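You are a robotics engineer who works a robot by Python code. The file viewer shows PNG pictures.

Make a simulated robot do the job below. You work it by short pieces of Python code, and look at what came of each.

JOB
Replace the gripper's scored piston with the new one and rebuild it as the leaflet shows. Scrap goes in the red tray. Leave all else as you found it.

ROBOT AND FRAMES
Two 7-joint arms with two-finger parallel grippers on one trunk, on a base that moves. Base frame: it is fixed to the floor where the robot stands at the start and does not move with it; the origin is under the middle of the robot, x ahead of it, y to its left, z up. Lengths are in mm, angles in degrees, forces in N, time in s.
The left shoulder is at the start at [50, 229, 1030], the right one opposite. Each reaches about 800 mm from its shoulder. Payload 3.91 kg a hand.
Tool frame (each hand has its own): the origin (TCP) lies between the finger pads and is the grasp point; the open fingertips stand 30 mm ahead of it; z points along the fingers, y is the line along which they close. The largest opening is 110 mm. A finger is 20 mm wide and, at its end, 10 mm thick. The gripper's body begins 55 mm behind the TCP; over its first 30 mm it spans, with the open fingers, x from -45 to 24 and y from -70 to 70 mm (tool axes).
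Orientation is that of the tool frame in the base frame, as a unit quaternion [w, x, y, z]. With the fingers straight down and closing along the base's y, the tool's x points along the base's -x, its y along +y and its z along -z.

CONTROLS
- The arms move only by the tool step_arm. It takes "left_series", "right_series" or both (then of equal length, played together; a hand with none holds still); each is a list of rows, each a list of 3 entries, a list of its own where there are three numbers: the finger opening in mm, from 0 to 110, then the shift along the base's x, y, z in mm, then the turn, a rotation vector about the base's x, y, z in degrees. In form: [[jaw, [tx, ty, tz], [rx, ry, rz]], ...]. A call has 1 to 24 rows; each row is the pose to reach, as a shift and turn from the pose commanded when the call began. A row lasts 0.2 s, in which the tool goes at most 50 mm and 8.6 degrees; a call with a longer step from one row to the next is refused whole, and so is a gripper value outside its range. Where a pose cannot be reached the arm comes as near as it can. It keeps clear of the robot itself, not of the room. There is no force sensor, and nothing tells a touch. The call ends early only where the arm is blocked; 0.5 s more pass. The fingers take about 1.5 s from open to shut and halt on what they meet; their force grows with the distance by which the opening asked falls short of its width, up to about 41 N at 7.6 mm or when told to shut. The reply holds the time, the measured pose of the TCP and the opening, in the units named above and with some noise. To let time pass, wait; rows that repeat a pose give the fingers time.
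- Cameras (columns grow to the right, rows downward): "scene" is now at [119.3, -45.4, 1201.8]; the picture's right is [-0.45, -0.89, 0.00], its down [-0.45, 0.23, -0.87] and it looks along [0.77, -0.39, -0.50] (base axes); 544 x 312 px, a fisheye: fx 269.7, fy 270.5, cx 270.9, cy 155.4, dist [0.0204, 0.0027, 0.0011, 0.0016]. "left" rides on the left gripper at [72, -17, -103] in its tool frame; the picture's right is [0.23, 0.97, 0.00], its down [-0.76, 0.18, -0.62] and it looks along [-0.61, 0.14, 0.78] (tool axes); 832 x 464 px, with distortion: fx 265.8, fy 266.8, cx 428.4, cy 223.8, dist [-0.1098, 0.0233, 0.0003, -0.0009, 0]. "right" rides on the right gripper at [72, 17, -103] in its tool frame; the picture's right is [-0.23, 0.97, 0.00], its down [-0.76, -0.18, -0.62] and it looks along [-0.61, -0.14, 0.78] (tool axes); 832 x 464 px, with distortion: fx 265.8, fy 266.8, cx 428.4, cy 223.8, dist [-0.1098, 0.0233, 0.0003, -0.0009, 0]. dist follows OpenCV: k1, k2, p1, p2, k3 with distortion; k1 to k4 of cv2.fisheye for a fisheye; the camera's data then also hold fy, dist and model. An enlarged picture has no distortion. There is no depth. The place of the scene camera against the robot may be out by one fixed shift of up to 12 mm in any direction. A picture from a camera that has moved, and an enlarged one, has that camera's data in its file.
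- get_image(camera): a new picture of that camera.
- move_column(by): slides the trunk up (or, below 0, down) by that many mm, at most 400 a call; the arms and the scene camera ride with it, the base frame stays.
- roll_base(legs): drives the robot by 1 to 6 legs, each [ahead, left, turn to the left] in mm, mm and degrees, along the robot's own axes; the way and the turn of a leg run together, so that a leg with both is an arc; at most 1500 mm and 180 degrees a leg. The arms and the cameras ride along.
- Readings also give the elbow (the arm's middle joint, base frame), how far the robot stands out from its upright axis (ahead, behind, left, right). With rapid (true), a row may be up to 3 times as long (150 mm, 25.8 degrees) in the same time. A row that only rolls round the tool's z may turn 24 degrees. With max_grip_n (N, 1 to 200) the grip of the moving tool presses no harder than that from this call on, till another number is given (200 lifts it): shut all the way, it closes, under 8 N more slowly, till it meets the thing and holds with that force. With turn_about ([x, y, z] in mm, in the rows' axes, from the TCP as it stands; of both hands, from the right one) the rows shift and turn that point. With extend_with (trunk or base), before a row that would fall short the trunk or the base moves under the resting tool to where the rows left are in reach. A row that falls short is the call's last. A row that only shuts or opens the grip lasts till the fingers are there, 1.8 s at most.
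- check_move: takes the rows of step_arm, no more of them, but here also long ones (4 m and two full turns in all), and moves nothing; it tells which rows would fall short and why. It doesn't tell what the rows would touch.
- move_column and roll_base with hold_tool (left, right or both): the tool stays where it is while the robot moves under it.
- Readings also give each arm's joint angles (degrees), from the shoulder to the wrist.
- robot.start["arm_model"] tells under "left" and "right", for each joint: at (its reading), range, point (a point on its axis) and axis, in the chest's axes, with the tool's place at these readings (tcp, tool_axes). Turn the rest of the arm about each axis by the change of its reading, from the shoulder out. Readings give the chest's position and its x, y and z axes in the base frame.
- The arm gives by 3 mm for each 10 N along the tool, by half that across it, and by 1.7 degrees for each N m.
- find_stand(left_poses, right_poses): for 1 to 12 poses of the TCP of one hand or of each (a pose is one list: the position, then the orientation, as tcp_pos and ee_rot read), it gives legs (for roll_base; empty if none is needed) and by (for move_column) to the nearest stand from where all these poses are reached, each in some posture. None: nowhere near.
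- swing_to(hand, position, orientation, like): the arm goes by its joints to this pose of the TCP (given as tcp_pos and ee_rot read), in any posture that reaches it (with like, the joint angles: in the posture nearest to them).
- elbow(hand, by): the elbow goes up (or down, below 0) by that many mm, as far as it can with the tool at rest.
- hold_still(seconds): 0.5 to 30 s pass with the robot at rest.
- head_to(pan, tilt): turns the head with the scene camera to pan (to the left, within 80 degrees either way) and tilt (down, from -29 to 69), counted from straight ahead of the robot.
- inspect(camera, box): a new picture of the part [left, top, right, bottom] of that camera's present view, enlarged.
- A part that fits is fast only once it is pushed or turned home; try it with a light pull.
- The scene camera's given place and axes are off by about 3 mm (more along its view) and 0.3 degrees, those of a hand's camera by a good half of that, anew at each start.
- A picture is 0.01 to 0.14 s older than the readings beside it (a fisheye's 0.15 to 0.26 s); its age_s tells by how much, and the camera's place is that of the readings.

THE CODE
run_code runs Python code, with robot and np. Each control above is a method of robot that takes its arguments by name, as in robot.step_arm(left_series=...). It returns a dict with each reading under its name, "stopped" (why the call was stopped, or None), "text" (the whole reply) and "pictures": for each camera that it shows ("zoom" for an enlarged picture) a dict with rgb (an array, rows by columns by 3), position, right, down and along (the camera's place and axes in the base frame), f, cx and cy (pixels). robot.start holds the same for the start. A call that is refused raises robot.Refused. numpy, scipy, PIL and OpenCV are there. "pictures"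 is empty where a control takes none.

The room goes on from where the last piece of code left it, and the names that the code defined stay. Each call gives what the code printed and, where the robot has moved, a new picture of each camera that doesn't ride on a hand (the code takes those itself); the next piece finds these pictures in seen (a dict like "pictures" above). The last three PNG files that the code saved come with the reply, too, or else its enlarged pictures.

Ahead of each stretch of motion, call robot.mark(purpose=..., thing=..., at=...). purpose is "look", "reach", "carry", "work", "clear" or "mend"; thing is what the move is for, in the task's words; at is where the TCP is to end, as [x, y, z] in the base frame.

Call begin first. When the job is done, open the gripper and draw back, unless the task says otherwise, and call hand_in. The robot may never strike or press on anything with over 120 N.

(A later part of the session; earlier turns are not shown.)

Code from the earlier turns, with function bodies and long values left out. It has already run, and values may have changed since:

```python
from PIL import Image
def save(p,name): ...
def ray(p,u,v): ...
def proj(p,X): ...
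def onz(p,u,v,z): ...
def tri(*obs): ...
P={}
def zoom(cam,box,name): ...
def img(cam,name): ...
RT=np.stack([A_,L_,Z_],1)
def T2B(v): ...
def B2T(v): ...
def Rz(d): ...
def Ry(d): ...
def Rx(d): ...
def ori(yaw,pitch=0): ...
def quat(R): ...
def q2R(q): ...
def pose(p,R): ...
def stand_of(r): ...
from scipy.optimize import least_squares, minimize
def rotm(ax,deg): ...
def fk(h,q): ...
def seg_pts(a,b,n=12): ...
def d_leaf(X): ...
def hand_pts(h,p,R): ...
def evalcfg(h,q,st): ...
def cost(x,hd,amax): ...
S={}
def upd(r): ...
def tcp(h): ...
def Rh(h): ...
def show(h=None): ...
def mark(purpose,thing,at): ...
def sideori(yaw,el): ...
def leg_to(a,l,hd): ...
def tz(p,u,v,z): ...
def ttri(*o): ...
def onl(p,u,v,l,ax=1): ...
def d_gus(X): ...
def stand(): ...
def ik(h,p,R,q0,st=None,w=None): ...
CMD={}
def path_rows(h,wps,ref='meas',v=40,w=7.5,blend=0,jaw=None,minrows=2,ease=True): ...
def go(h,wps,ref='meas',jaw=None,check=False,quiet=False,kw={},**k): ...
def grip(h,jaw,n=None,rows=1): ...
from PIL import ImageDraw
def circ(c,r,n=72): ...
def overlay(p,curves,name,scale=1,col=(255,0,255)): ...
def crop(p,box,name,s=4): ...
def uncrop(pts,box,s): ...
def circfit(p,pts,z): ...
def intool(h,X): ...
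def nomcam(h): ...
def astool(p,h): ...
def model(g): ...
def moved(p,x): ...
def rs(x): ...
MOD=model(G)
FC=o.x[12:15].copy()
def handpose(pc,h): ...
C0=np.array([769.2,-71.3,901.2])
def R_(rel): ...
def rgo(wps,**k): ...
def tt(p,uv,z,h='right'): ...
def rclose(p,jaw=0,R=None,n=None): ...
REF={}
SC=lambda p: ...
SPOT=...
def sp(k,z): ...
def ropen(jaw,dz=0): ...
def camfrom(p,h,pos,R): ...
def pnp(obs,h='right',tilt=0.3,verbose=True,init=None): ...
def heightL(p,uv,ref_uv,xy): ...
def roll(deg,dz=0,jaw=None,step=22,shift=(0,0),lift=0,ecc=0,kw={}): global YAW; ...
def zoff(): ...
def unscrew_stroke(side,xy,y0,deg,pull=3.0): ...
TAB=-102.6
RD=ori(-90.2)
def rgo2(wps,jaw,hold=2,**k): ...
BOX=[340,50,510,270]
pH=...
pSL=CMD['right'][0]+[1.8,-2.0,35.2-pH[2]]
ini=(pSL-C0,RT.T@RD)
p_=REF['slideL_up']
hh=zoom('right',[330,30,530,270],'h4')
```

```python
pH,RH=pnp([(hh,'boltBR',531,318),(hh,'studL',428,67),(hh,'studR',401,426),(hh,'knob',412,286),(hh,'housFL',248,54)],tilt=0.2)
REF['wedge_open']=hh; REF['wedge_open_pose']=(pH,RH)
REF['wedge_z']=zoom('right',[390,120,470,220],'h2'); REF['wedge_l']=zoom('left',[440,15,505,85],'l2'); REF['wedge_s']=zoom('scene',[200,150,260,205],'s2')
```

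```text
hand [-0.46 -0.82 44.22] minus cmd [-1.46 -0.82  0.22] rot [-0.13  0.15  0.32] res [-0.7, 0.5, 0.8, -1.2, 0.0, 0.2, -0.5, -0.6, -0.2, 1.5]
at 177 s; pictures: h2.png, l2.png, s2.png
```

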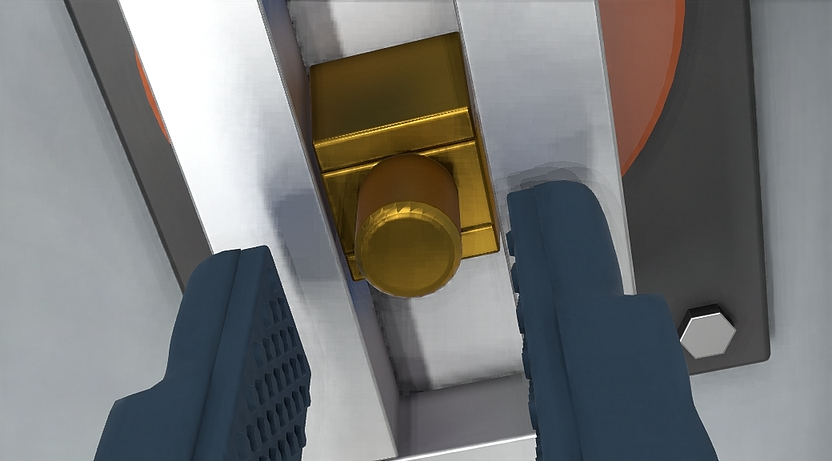

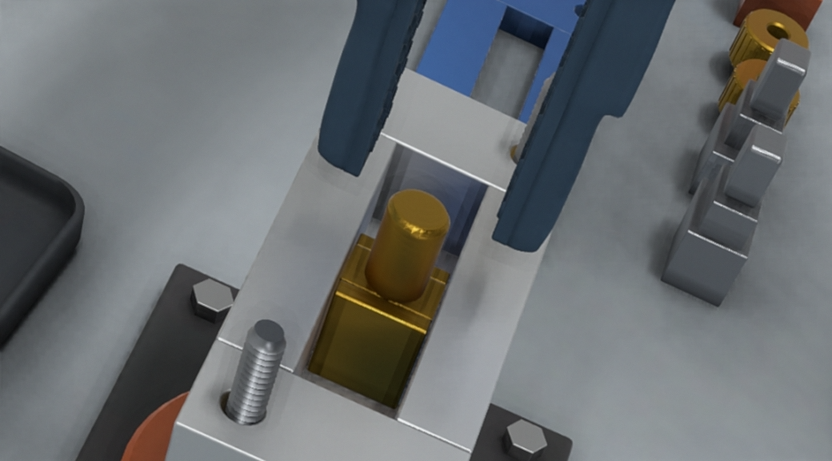

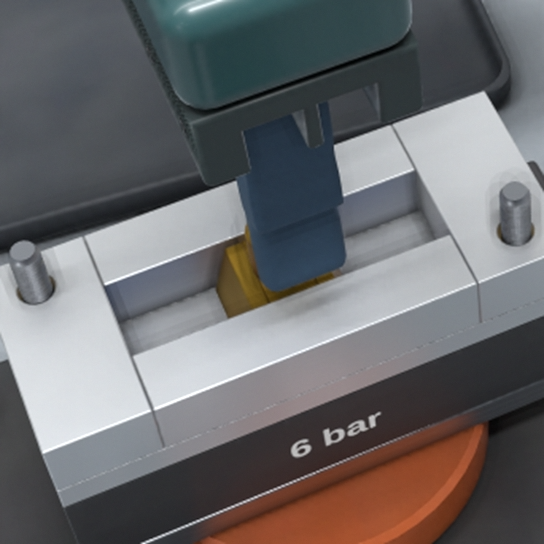

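```python
pW=CMD['right'][0]+[0.2,0.6,24.8-pH[2]]
rgo([(pW,RD)],v=10,quiet=True)
rclose(pW)
REF['wedge_seated']=zoom('right',[330,30,530,270],'h2'); REF['wedge_seated_l']=zoom('left',[440,15,505,85],'l2')
if 10<S['right_width']<16:
    mark('work','wedge',pW+[0,0,36])
    rgo([(pW+[0,0,14],RD)],v=5)
    REF['wedge_up14']=zoom('right',[330,30,530,270],'h3'); zoom('left',[440,15,505,85],'l3')
```

```text
width 12.8 off [-0.5 -3.3 -0.8] None t 178.5
right tcp [769.1 -71.2 939.3] z [-0.001, -0.004, -1.0] y [1.0, -0.006, -0.001] w 12.8 q [96.9, 30.8, -107.4, 109.5, -89.0, 75.1, -13.2] elb [ 685. -345. 1205.]
t 179.7 stop None base [366.8  28.2] -1.4 chest z 1180.3
  rows 4 off target [-0.3 -0.5 -0.5] rot [-0.2  0.1 -0.1]
at 180 s; pictures: scene, l2.png, h3.png, l3.png
```

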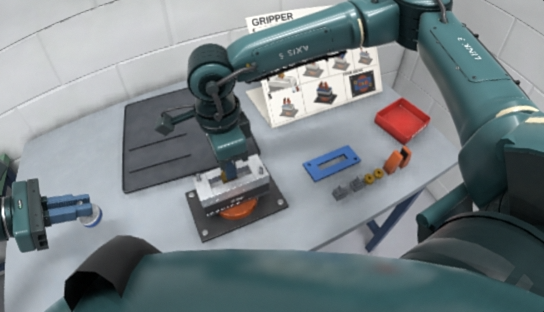

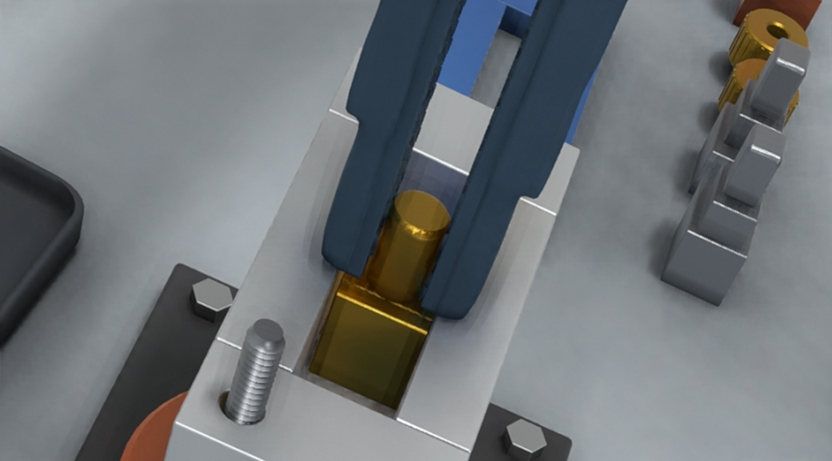

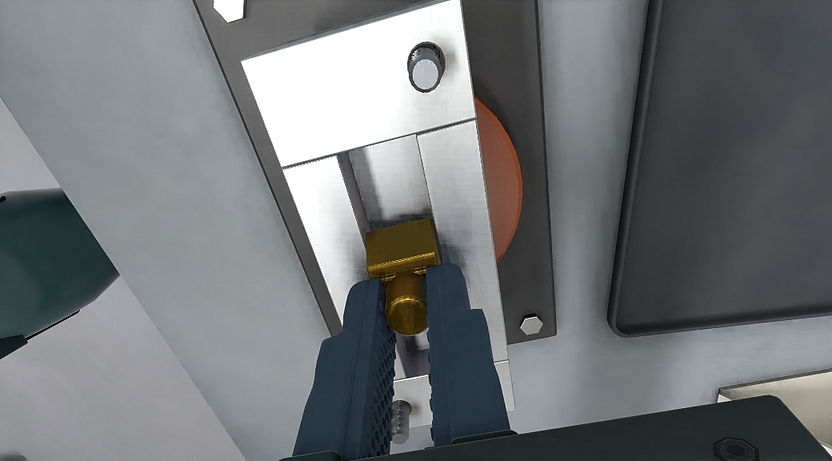

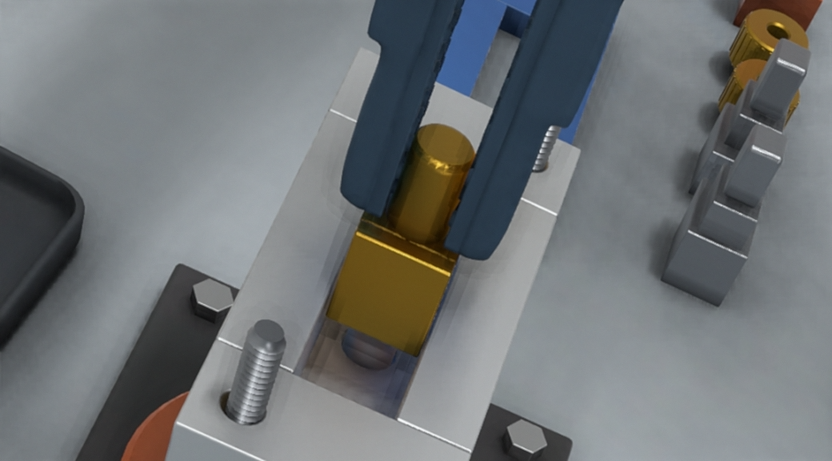

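```python
def campnp(p,obs,sig=(3,0.4),verbose=True):
    """tie a fixed camera's picture to the fixture's frame"""
    q=dict(p); q['position']=B2T(p['position'])-FC
    for k in('right','down','along'): q[k]=B2T(p[k])
    def rs(x):
        c=moved(q,x); return np.r_[np.concatenate([proj(c,MOD[k] if isinstance(k,str) else k)[0]-[u,v] for k,u,v in obs]),x[:3]/sig[0],x[3:]/sig[1]]
    o=least_squares(rs,np.zeros(6))
    if verbose: print('cam',o.x.round(2),'res',o.fun[:2*len(obs)].round(1).tolist())
    return moved(q,o.x)
LOBS=[('boltBL',213,297),('boltFL',527,437),('studL',267,333),('housBL',175,425),('housFR',580,151),('housBR',361,49)]
lc=campnp(REF['wedge_l'],LOBS)
rc=camfrom(REF['wedge_z'],'right',*REF['wedge_open_pose'])
print('wedge foot corners',tri((lc,309,372),(rc,458,32)),tri((lc,396,407),(rc,311,66)))
print('wedge top corners',tri((lc,337,290),(rc,467,107)),tri((lc,427,331),(rc,314,145)))
print('knob top',tri((lc,417,210),(rc,408,252)))
o,d=ray(lc,370,347); s=(-o[:2]@d[:2])/(d[:2]@d[:2]); print('rod/hole centre',o+s*d)
crop(P['l3'],(290,270,450,420),'c1',5)
```

```text
cam [-107.11   27.31  474.84   31.22   -5.21    4.27] res [-1.0, 149.2, -129.1, 93.0, 31.4, -23.1, 88.4, -77.9, -48.1, -75.2, 45.1, -28.4]
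wedge foot corners (array([ 16.07,  12.56, -97.62]), [21.26, 21.26]) (array([ -23.02,   -3.83, -139.07]), [18.06, 18.06])
wedge top corners (array([ 12.9 ,  10.79, -38.74]), [11.12, 11.12]) (array([-23.69, -14.54, -96.85]), [9.4, 9.4])
knob top (array([ -4.25, -17.68, -30.  ]), [1.12, 1.12])
rod/hole centre [   3.78    1.26 -122.37]
at 180 s; pictures: c1.png
```

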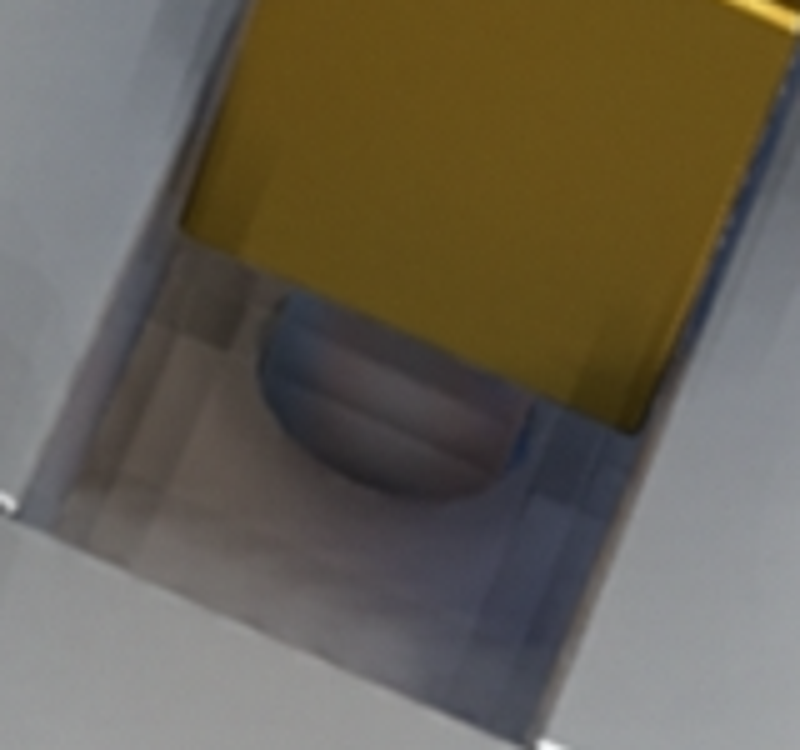

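```python
LOBS=[('boltBR',213,297),('boltFR',527,437),('studL',267,333),('housBL',175,425),('housFR',580,151),('housBR',361,49)]
lc=campnp(REF['wedge_l'],LOBS)
print('wedge foot corners',tri((lc,309,372),(rc,458,32)),tri((lc,396,407),(rc,311,66)))
print('wedge top corners',tri((lc,337,290),(rc,467,107)),tri((lc,427,331),(rc,314,145)))
print('knob top',tri((lc,417,210),(rc,408,252)))
for z in (-24,-26): print(z,onz(lc,342,343,z),onz(lc,396,356,z),onz(lc,367,369,z))
```

```text
cam [-0.58  1.34  3.16  0.05 -0.03  0.2 ] res [0.7, -0.0, -0.8, 0.2, -0.2, -0.6, 0.5, 0.6, 1.3, 0.4, -1.5, -0.4]
wedge foot corners (array([ 10.79,  15.51, -25.66]), [0.22, 0.22]) (array([-10.51,  16.  , -24.43]), [0.07, 0.07])
wedge top corners (array([10.79, 11.2 , -8.82]), [0.02, 0.02]) (array([-10.6 ,  10.5 ,  -9.36]), [0.02, 0.02])
knob top (array([0.52, 0.04, 6.39]), [0.38, 0.38])
-24 [  6.25   4.39 -24.  ] [ -6.25   0.88 -24.  ] [ -1.27   8.94 -24.  ]
-26 [  6.38   1.52 -26.  ] [ -6.22  -2.02 -26.  ] [ -1.21   6.12 -26.  ]
at 180 s; pictures: none, as the robot has not moved
```

```python
mark('carry','wedge',sp('wedge',TAB+50))
rgo([(pW+[0,0,34],RD,12),(pW+[-8,-8,52],RD,20),(R_([-60,-110,72]),RD),(R_([-88,-170,15]),RD),(sp('wedge',-28),RD,28),(sp('wedge',TAB+50),RD,11)],v=40)
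REF['wedge_down']=zoom('right',[330,30,530,270],'h2')
mark('clear','wedge',sp('wedge',-20))
ropen(28)
REF['wedge_rel']=zoom('right',[330,30,530,270],'h3')
mark('reach','housing',R_([0,0,6]))
rgo2([(sp('wedge',-15),RD,28),(R_([-55,-130,56]),RD),(R_([0,-15,62]),RD),(R_([1,0.5,55]),RD,25),(R_([1,0.5,26]),RD,14)],jaw=76,hold=3,v=42)
hh=zoom('right',[290,30,570,270],'h4')
```

```text
right tcp [ 678.5 -245.4  847.8] z [-0.001, -0.004, -1.0] y [1.0, -0.006, -0.001] w 12.8 q [87.0, 66.7, -118.5, 127.1, -111.1, 66.5, -25.7] elb [ 541. -483. 1168.]
t 182.7 stop None base [366.8  28.2] -1.4 chest z 1181.6
  rows 13 off target [ 0.3  1.9 -0.8] rot [-0.2  0.1 -0.1]
open 27.4 off [ 0.3  1.9 -0.9] None
right tcp [768.1 -71.2 928. ] z [0.004, -0.001, -1.0] y [1.0, -0.007, 0.004] w 76.1 q [95.7, 30.5, -108.2, 109.4, -90.6, 73.9, -12.6] elb [ 684. -348. 1202.]
t 185.9 stop None base [366.8  28.2] -1.4 chest z 1179.6
  rows 11 off [-1.1 -0.4  0.8]
at 186 s; pictures: scene, h2.png, h3.png, h4.png
```

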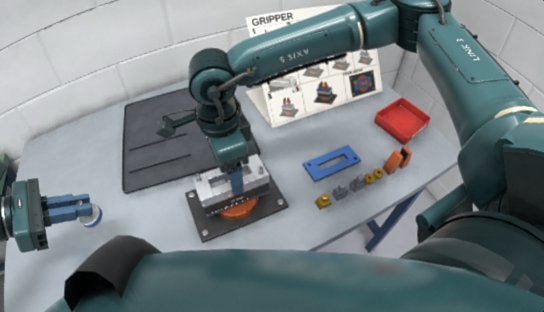

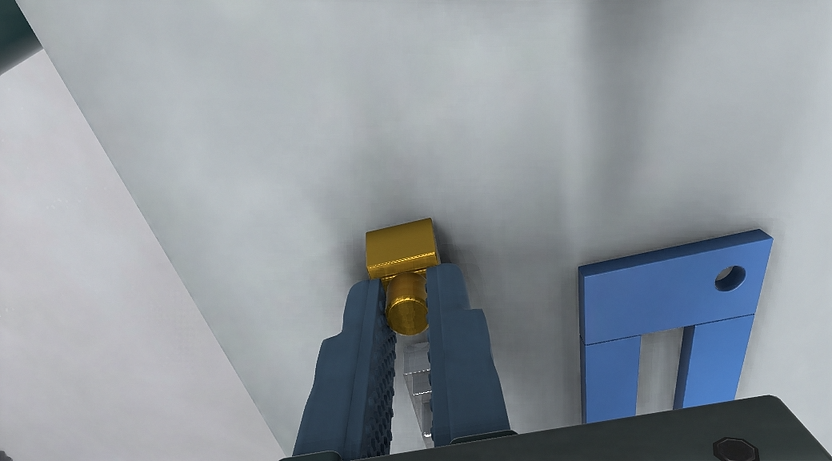

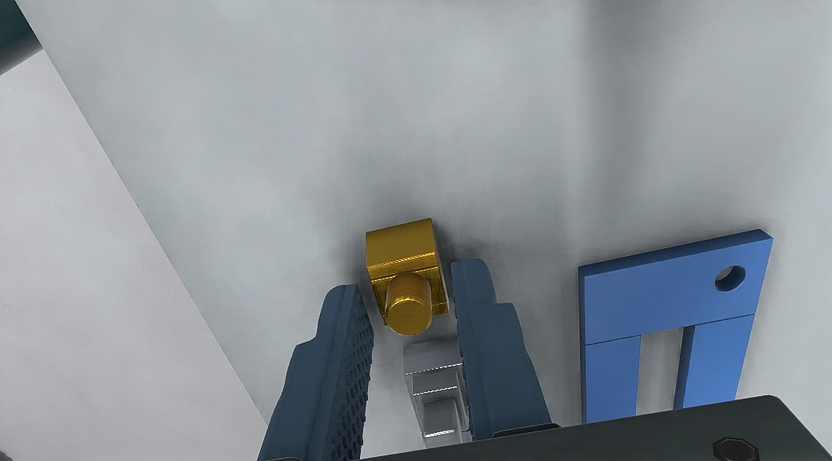

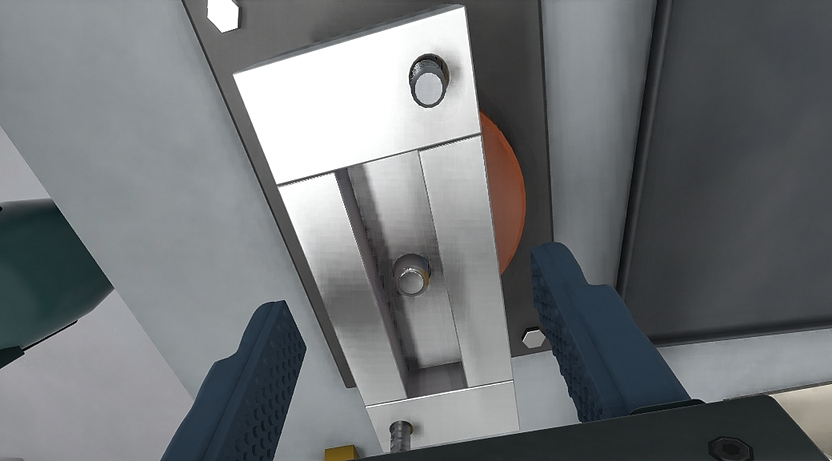

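```python
pH,RH=pnp([(hh,'boltBR',533,338),(hh,'boltFL',223,14),(hh,'studL',428,89),(hh,'housFL',233,75),(hh,'housBL',464,7),(hh,'housBR',519,431)],tilt=0.2)
REF['hous_open']=hh; REF['hous_open_pose']=(pH,RH)
REF['rod_r']=zoom('right',[400,140,460,200],'h2'); REF['rod_l']=zoom('left',[440,15,505,85],'l2'); REF['rod_s']=zoom('scene',[200,150,260,205],'s2')
```

```text
hand [-0.16  0.66 26.53] minus cmd [-1.16  0.16  0.53] rot [ 0.04 -0.16  0.21] res [0.1, 1.0, 1.6, -1.0, 1.3, -0.6, -1.9, 1.0, -0.8, 0.6, 0.2, -1.2]
at 186 s; pictures: h2.png, l2.png, s2.png
```

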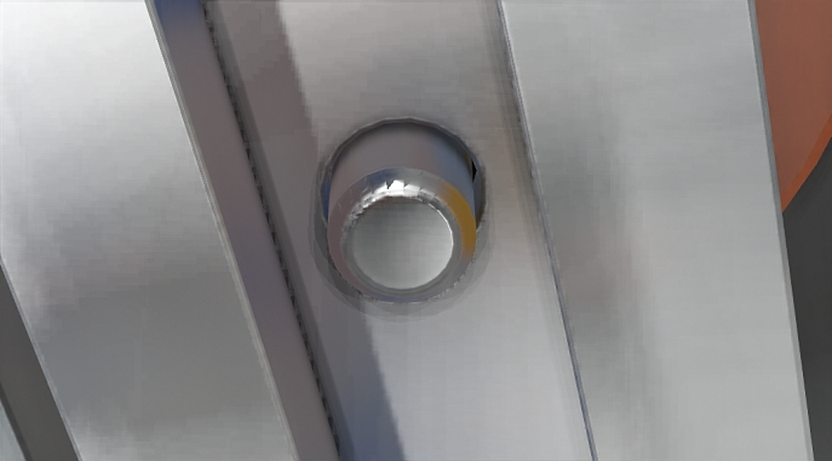

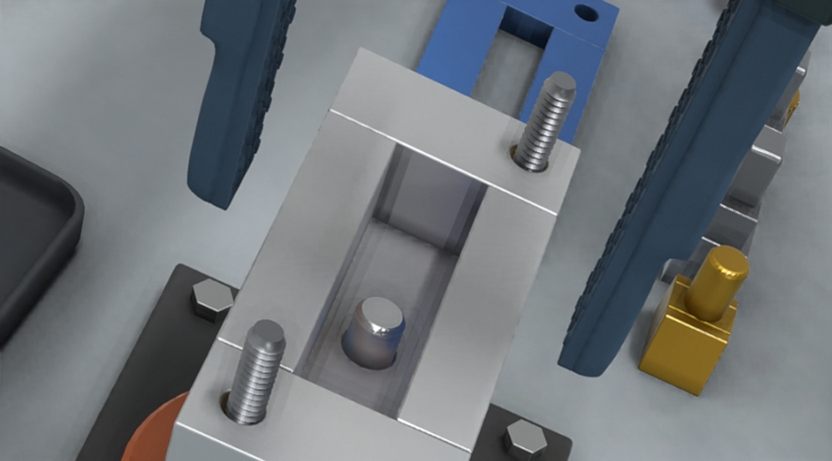

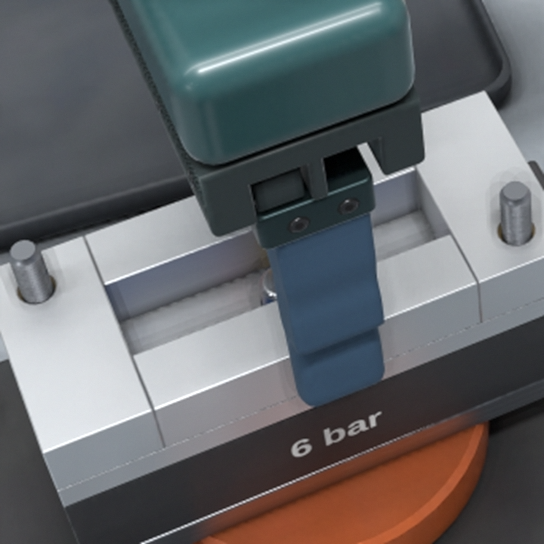

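```python
lc=campnp(REF['rod_l'],LOBS,verbose=False); rc=camfrom(REF['rod_r'],'right',pH,RH)
print('rod top',tri((lc,380,311),(rc,401,242)),'dia',np.linalg.norm(onz(rc,328,235,-19)-onz(rc,476,228,-19)),'hole',np.linalg.norm(onz(rc,319,200,-26)-onz(rc,486,195,-26)))
pHo=CMD['right'][0]+[0.0,-0.5,3.5-pH[2]]
rgo([(pHo,RD)],v=12,jaw=70,quiet=True)
rclose(pHo)
HB=[290,30,570,270]
REF['hous_seated']=zoom('right',HB,'h2')
if 55<S['right_width']<60:
    mark('work','housing',pHo+[0,0,50])
    rgo([(pHo+[0,0,50],RD)],v=9)
    REF['hous_up']=zoom('right',HB,'h3'); REF['hous_up_l']=zoom('left',[425,0,535,100],'l2'); REF['hous_up_s']=zoom('scene',[185,130,280,225],'s2')
```

```text
rod top (array([  0.58,   1.07, -15.89]), [0.21, 0.21]) dia 12.01844628600797 hole 14.026668938294739
width 58.1 off [ 1.6 -0.6  0.2] None t 187.9
right tcp [767.9 -70.5 952.9] z [0.0, 0.0, -1.0] y [1.0, -0.006, 0.0] w 58.1 q [97.7, 31.3, -105.7, 110.0, -87.8, 76.7, -13.3] elb [ 679. -350. 1214.]
t 189.7 stop None base [366.8  28.2] -1.4 chest z 1179.6
  rows 7 off target [-1.3  0.8 -1.3] rot [ 0.   0.  -0.1]
at 190 s; pictures: scene, h3.png, l2.png, s2.png
```

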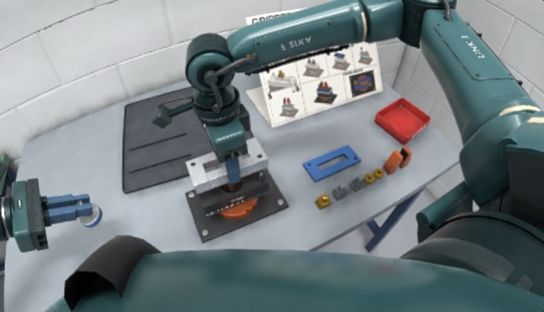

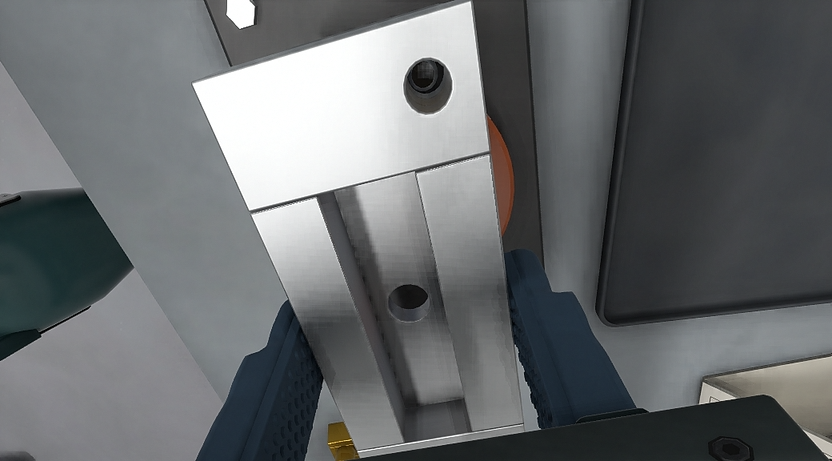

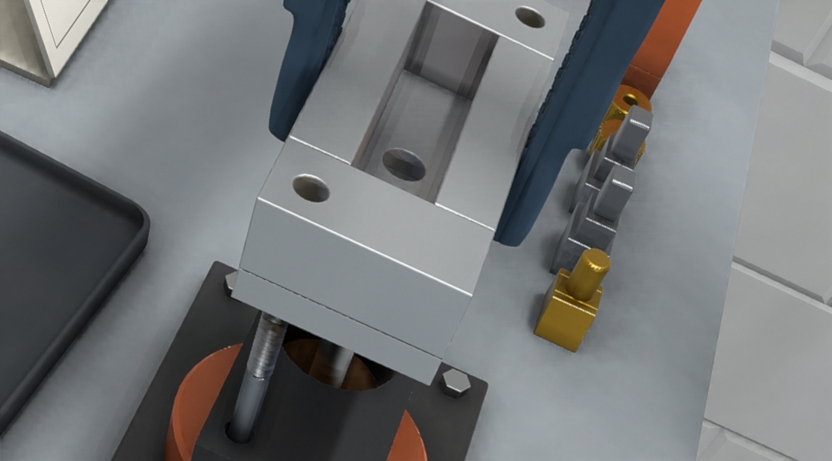

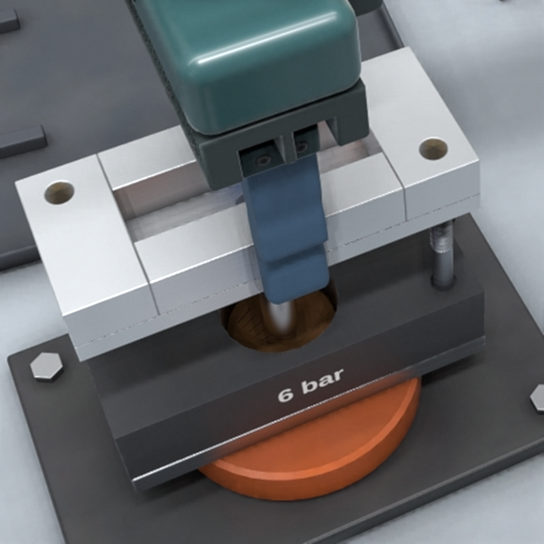

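```python
mark('carry','housing',sp('housing',TAB+37.5))
rgo([(pHo+[5,-15,58],RD,20),(R_([75,-195,62]),RD),(sp('housing',10),RD),(sp('housing',-42),RD,28),(sp('housing',TAB+37.5),RD,11)],v=38)
REF['hous_down']=zoom('right',HB,'h2')
mark('clear','housing',sp('housing',-20))
ropen(72)
REF['hous_rel']=zoom('right',HB,'h3')
mark('reach','scored piston',R_([0,0,0]))
rgo2([(sp('housing',-22),RD,28),(R_([50,-150,56]),RD),(R_([3,-15,62]),RD),(R_([1,0,52]),RD,25),(R_([1,0,24]),RD,14)],jaw=28,hold=3,v=42)
hh=zoom('right',HB,'h4')
```

```text
right tcp [ 860.2 -324.3  837.2] z [0.0, 0.0, -1.0] y [1.0, -0.006, 0.0] w 58.1 q [86.9, 51.4, -113.3, 81.1, -87.9, 64.2, -61.3] elb [ 612. -437. 1155.]
t 192.8 stop None base [366.8  28.2] -1.4 chest z 1175.1
  rows 14 off target [-0.   2.   1.1] rot [ 0.   0.  -0.1]
open 72.0 off [0.4 2.2 1.6] None
right tcp [770.  -70.6 925.9] z [0.0, 0.0, -1.0] y [1.0, -0.006, 0.0] w 28.0 q [95.7, 30.5, -108.3, 109.1, -90.4, 73.8, -13.0] elb [ 686. -347. 1198.]
t 196.2 stop None base [366.8  28.2] -1.4 chest z 1178.1
  rows 12 off [0.8 0.7 0.7]
at 196 s; pictures: scene, h2.png, h3.png, h4.png
```

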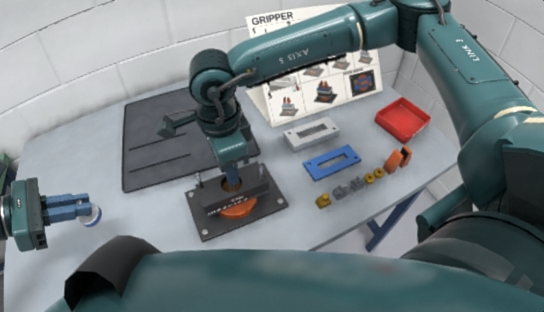

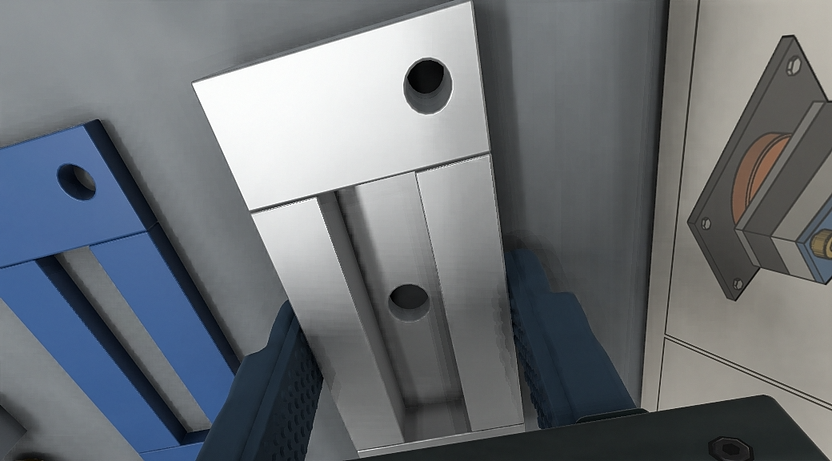

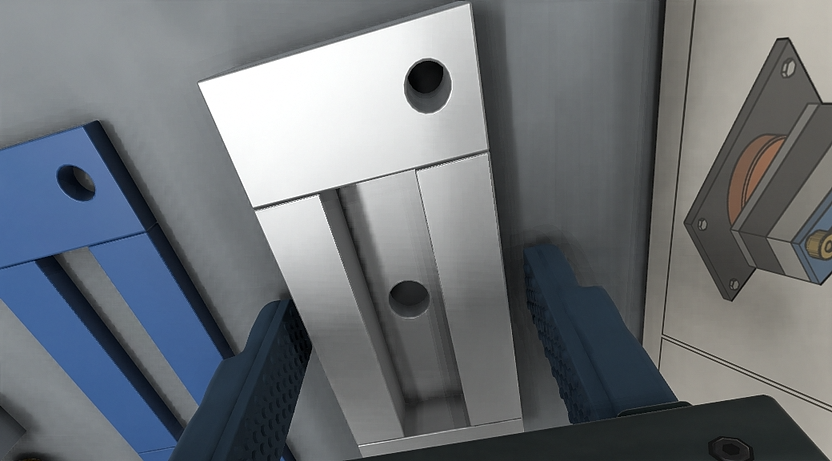

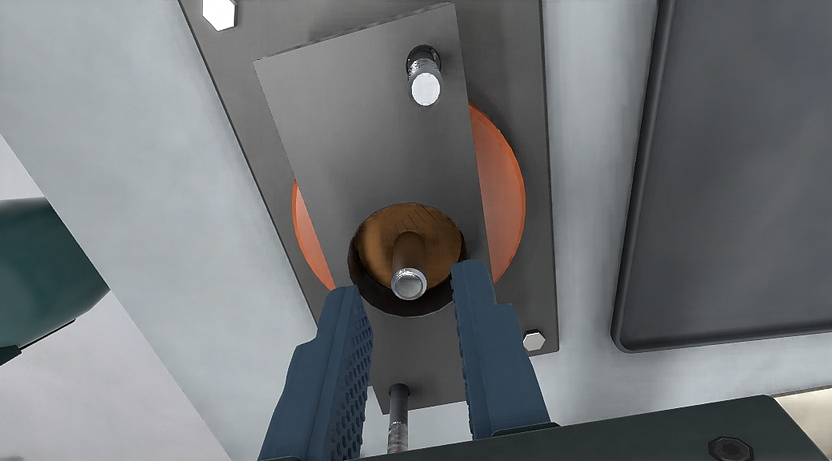

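```python
for s,sa,sl in (('FL',-1,1),('FR',-1,-1),('BL',1,1),('BR',1,-1)): MOD['blk'+s]=np.array([29*sa,70*sl,-34.])
pH,RH=pnp([(hh,'boltBR',534,340),(hh,'boltFL',219,12),(hh,'studL',425,89),(hh,'blkFL',253,62),(hh,'blkBL',455,5),(hh,'blkFR',383,415)],tilt=0.2)
REF['old_r']=zoom('right',[385,125,470,205],'h2'); REF['old_l']=zoom('left',[435,25,505,100],'l2'); REF['old_s']=zoom('scene',[200,155,260,215],'s2'); REF['old_pose']=(pH,RH)
```

```text
hand [ 0.57  0.13 23.38] minus cmd [-0.43  0.13 -0.62] rot [-0.05  0.03  0.22] res [-0.5, 1.3, 1.2, -1.1, 1.2, -0.4, -0.8, 1.9, -1.5, -0.7, 0.3, -0.6]
at 196 s; pictures: h2.png, l2.png, s2.png
```

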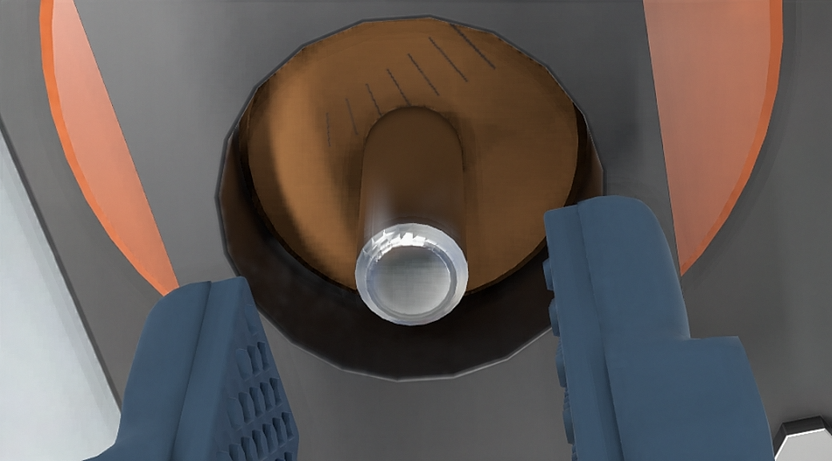

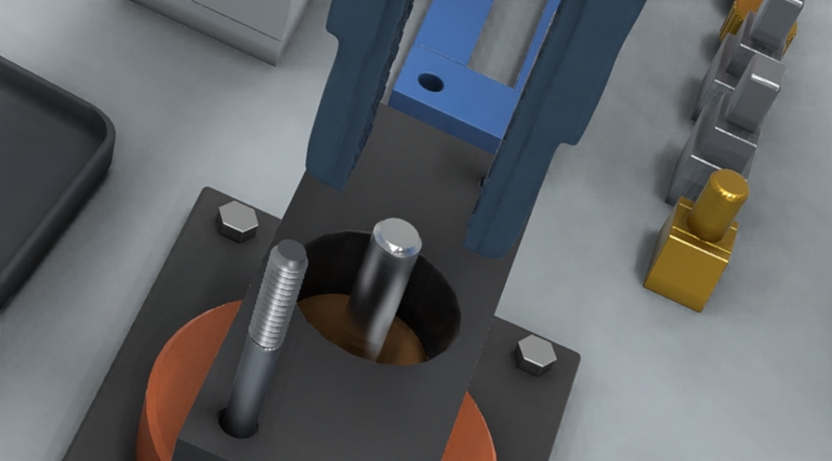

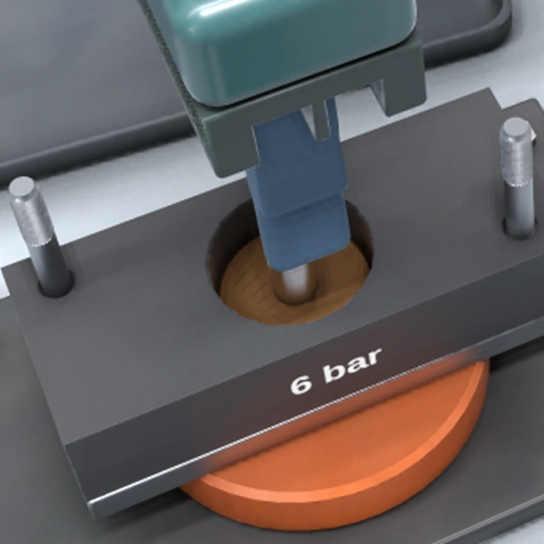

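```python
rc=camfrom(REF['old_r'],'right',pH,RH)
def cfit(p,pts,z):
    X=np.array([onz(p,u,v,z)[:2] for u,v in pts]); A=np.c_[2*X,np.ones(len(X))]; s=np.linalg.lstsq(A,(X**2).sum(1),rcond=None)[0]
    r=np.sqrt(s[2]+s[:2]@s[:2]); return s[:2].round(2),round(r,2),round(np.std(np.linalg.norm(X-s[:2],axis=1)),2)
print('bore',cfit(rc,[(219,195),(400,378),(603,180),(420,18),(302,47),(268,318),(540,345),(550,70)],-34))
for z in (-50,-52): print('disc',z,cfit(rc,[(248,160),(577,150),(330,281),(270,225),(500,278),(555,218)],z))
print('rod',onz(rc,412,281,-16))
pO=CMD['right'][0]+[-0.3,0.2,-0.5-pH[2]]
rgo([(pO,RD)],v=12,quiet=True)
rclose(pO)
if 9<S['right_width']<13:
    mark('work','scored piston',pO+[0,0,42])
    rgo([(pO+[0,0,42],RD)],v=9)
    zoom('right',[330,30,530,270],'h3'); zoom('left',[435,15,515,100],'l2'); zoom('scene',[365,85,440,155],'s2')
```

```text
bore (array([ 0.21, -0.16]), np.float64(22.34), np.float64(0.36))
disc -50 (array([-0.11,  0.11]), np.float64(20.22), np.float64(0.12))
disc -52 (array([-0.33, -0.72]), np.float64(20.45), np.float64(0.13))
rod [  0.31   0.8  -16.  ]
width 11.0 off [-0.1 -0.3 -0.9] None t 197.9
right tcp [768.5 -70.3 943.6] z [0.0, 0.0, -1.0] y [1.0, -0.003, 0.0] w 11.0 q [97.1, 31.0, -106.5, 109.7, -88.6, 75.9, -13.3] elb [ 682. -348. 1205.]
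t 199.4 stop None base [366.8  28.2] -1.4 chest z 1178.1
  rows 6 off target [-0.4  0.8  0.3] rot [0. 0. 0.]
at 199 s; pictures: scene, h3.png, l2.png, s2.png
```

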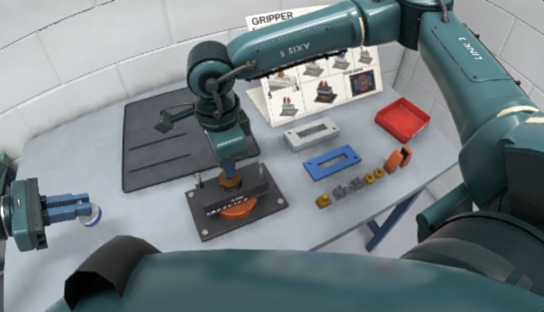

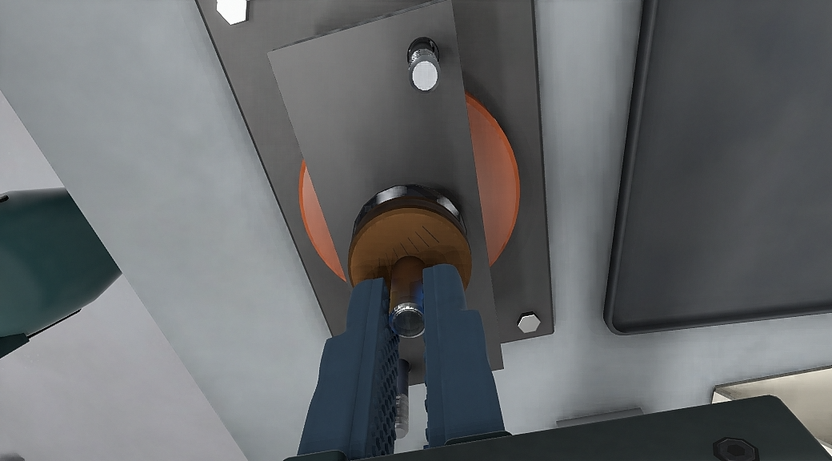

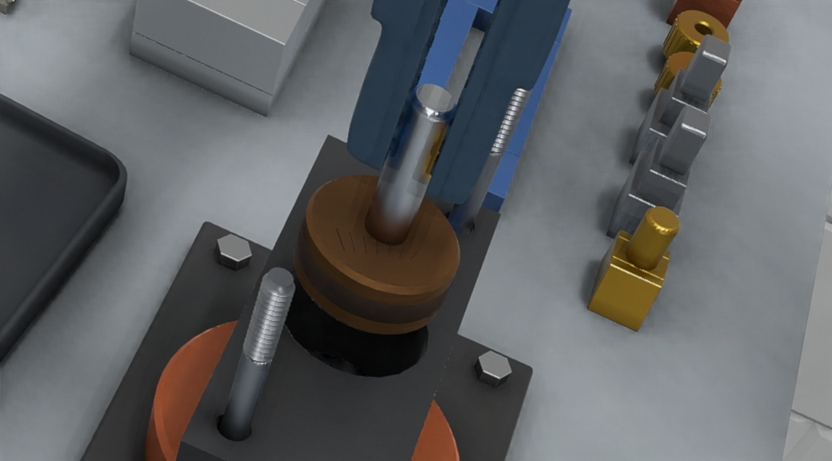

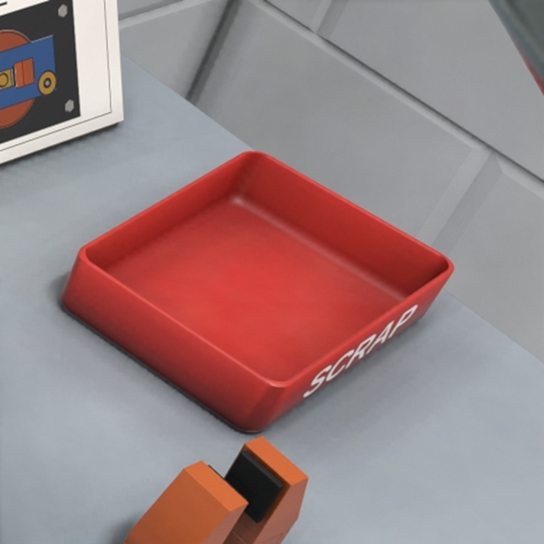

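```python
c=SC(P['s2'])
b1,b2=tz(c,61,305,798.5),tz(c,250,433,798.5); print('foot',b1,b2)
for z in (828,833,838): print(z,[tz(c,*uv,z)[:2].round(0).tolist() for uv in [(80,250),(250,150),(455,265),(277,388)]])
TR=np.mean([tz(c,*uv,833)[:2] for uv in [(80,250),(250,150),(455,265),(277,388)]],0)-FC[:2]; print('tray centre rel',TR)
wps=[(pO+[0,0,78],RD,25),(R_([5,-120,90]),RD),(R_([TR[0],TR[1]+30,30]),RD),(R_([TR[0],TR[1]+8,-12]),RD,28),(R_([TR[0],TR[1]+8,TAB+66.5]),RD,11)]
rgo(wps,v=44,check=True)
q,e=ik('right',wps[-1][0],RD,S['right_joint angles']); print(q.round(0),e)
```

```text
foot [ 836.42 -537.59  798.5 ] [ 725.16 -558.54  798.5 ]
828 [[843.0, -544.0], [868.0, -686.0], [751.0, -708.0], [726.0, -560.0]]
833 [[839.0, -539.0], [864.0, -679.0], [748.0, -701.0], [723.0, -554.0]]
838 [[835.0, -533.0], [860.0, -672.0], [745.0, -694.0], [721.0, -549.0]]
tray centre rel [  26.74 -546.82]
every row is in reach
[  80.   66. -104.   47.  -77.   71. -113.] 0.037301953055215144
at 199 s; pictures: scene
```

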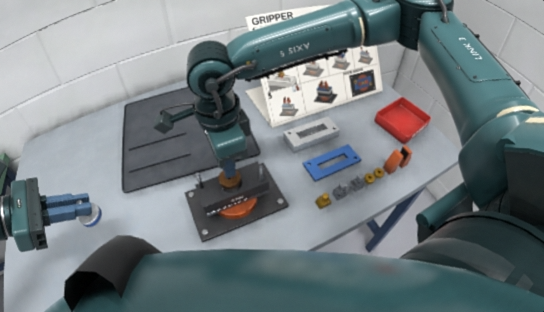

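```python
mark('carry','scored piston',wps[-1][0])
rgo(wps,v=44)
zoom('right',[290,30,570,270],'h2')
mark('clear','scored piston',wps[-1][0]+[0,0,50])
ropen(30)
zoom('right',[290,30,570,270],'h3')
```

```text
right tcp [ 794.8 -610.1  865.8] z [0.0, 0.0, -1.0] y [1.0, -0.006, 0.0] w 11.0 q [82.8, 66.6, -109.3, 46.8, -73.7, 69.3, -113.2] elb [ 543. -480. 1152.]
t 203.6 stop None base [366.8  28.2] -1.4 chest z 1179.8
  rows 19 off target [-0.2  0.   0.7] rot [ 0.   0.  -0.1]
open 29.5 off [-0.2  0.   0.5] None
at 204 s; pictures: scene, h2.png, h3.png
```

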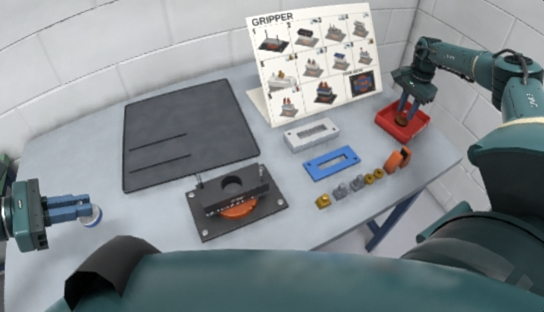

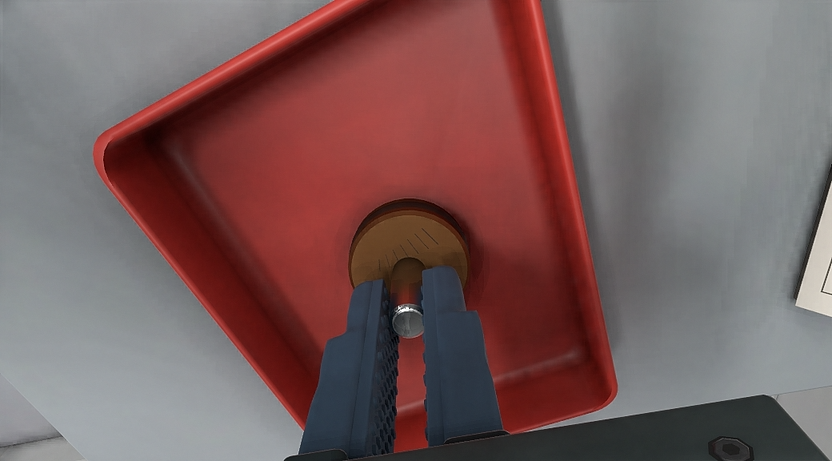

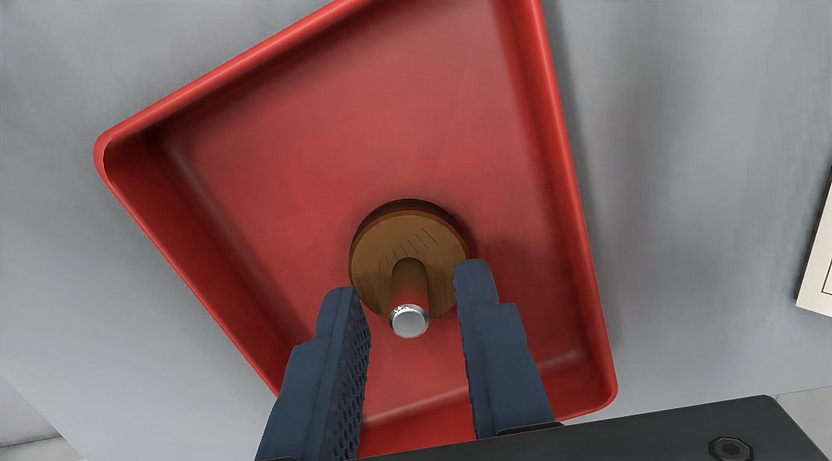

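```python
g3=zoom('left',[385,165,475,265],'g3'); zoom('scene',[45,180,110,240],'s2'); zoom('scene',[205,160,260,215],'s3')
for yaw in (-30,-45,-55):
  for z in (60,-10):
    q,e=ik('left',R_([-8,6,z]),sideori(yaw,30),S['left_joint angles']); _,_,pts=evalcfg('left',q,stand()); print(yaw,z,q.round(0),e.round(1),pts[3].round(0),pts[5].round(0))
show('left')
```

```text
-30 60 [  72.   13. -101.  121.    7.  -81.  -91.] 0.0 [ 712.  301. 1083.] [ 618.   17. 1056.]
-30 -10 [  58.   15. -101.  114.   -6.  -75.  -95.] 0.0 [ 678.  310. 1014.] [618.  17. 986.]
-45 60 [  83.   19. -109.  123.    9.  -60.  -90.] 0.0 [ 719.  331. 1136.] [ 644.   51. 1056.]
-45 -10 [  68.   20. -109.  115.   -3.  -57.  -94.] 0.0 [ 698.  336. 1064.] [644.  51. 986.]
-55 60 [  90.   20. -116.  122.    7.  -45.  -88.] 0.0 [ 719.  341. 1173.] [ 666.   70. 1056.]
-55 -10 [  76.   21. -115.  114.   -3.  -43.  -91.] 0.0 [ 707.  345. 1099.] [666.  70. 986.]
left tcp [752.6 205.3 989.9] z [0.176, -0.848, -0.5] y [-0.978, -0.207, 0.006] w 10.6 q [75.0, 79.4, -93.1, 121.6, -45.4, 34.6, -68.9] elb [ 500.  558. 1159.]
t 204.4 stop None base [366.8  28.2] -1.4 chest z 1179.8
at 204 s; pictures: g3.png, s2.png, s3.png
```

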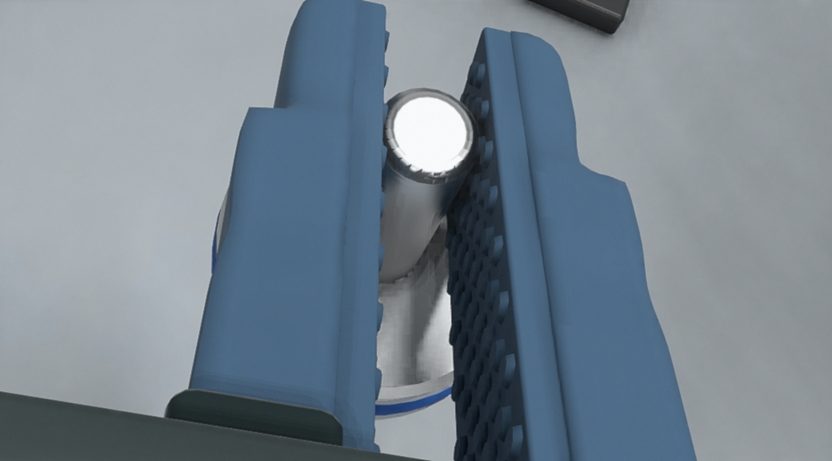

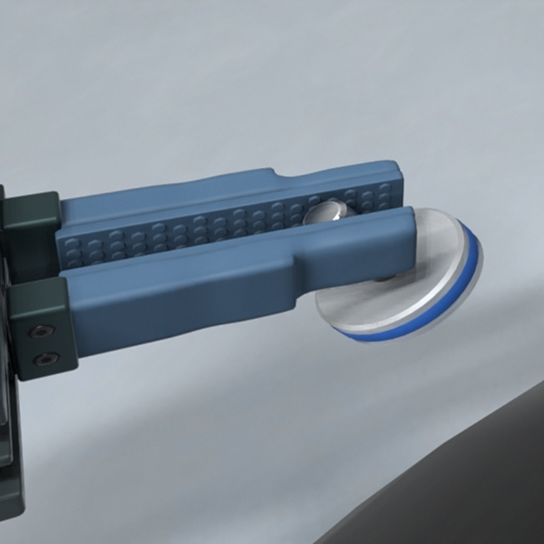

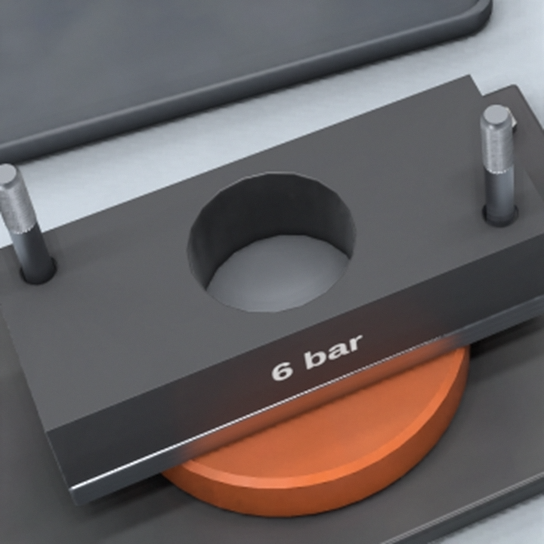

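```python
gt=astool(g3,'left'); UP=np.array([np.cos(np.radians(30)),0,-np.sin(np.radians(30))])
for z in (8,11,14): print(z,onz(gt,430,133,z))
PT=onz(gt,430,133,11)
def tcirc(c,r,up,n=90):
    e1=np.array([0,1.,0]); e1=e1-up*(e1@up); e1/=np.linalg.norm(e1); e2=np.cross(up,e1); t=np.linspace(0,2*np.pi,n); return c+r*(np.cos(t)[:,None]*e1+np.sin(t)[:,None]*e2)
def ov(p,curves,name,scale=2,col=(255,0,255)):
    im=Image.fromarray(p['rgb']).convert('RGB'); im=im.resize((im.width*scale,im.height*scale),Image.LANCZOS); d=ImageDraw.Draw(im)
    for cv in curves:
        uv=(proj(p,np.atleast_2d(cv))+.5)*scale-.5
        if len(uv)==1: u,v=uv[0]; d.line([u-6,v,u+6,v],fill=col); d.line([u,v-6,u,v+6],fill=col)
        else: d.line([tuple(x) for x in uv],fill=col,width=1)
    im.save(name+'.png')
ov(gt,[tcirc(PT,4.6,UP),tcirc(PT-UP*1.2,5.8,UP),tcirc(PT-UP*34,20.1,UP),tcirc(PT-UP*34,5.8,UP),tcirc(PT-UP*38.5,21.2,UP),tcirc(PT-UP*44.5,21.2,UP)],'c1')
```

```text
8 [ 7.41 -0.34  8.  ]
11 [ 5.59  0.15 11.  ]
14 [ 3.77  0.64 14.  ]
at 204 s; pictures: c1.png
```

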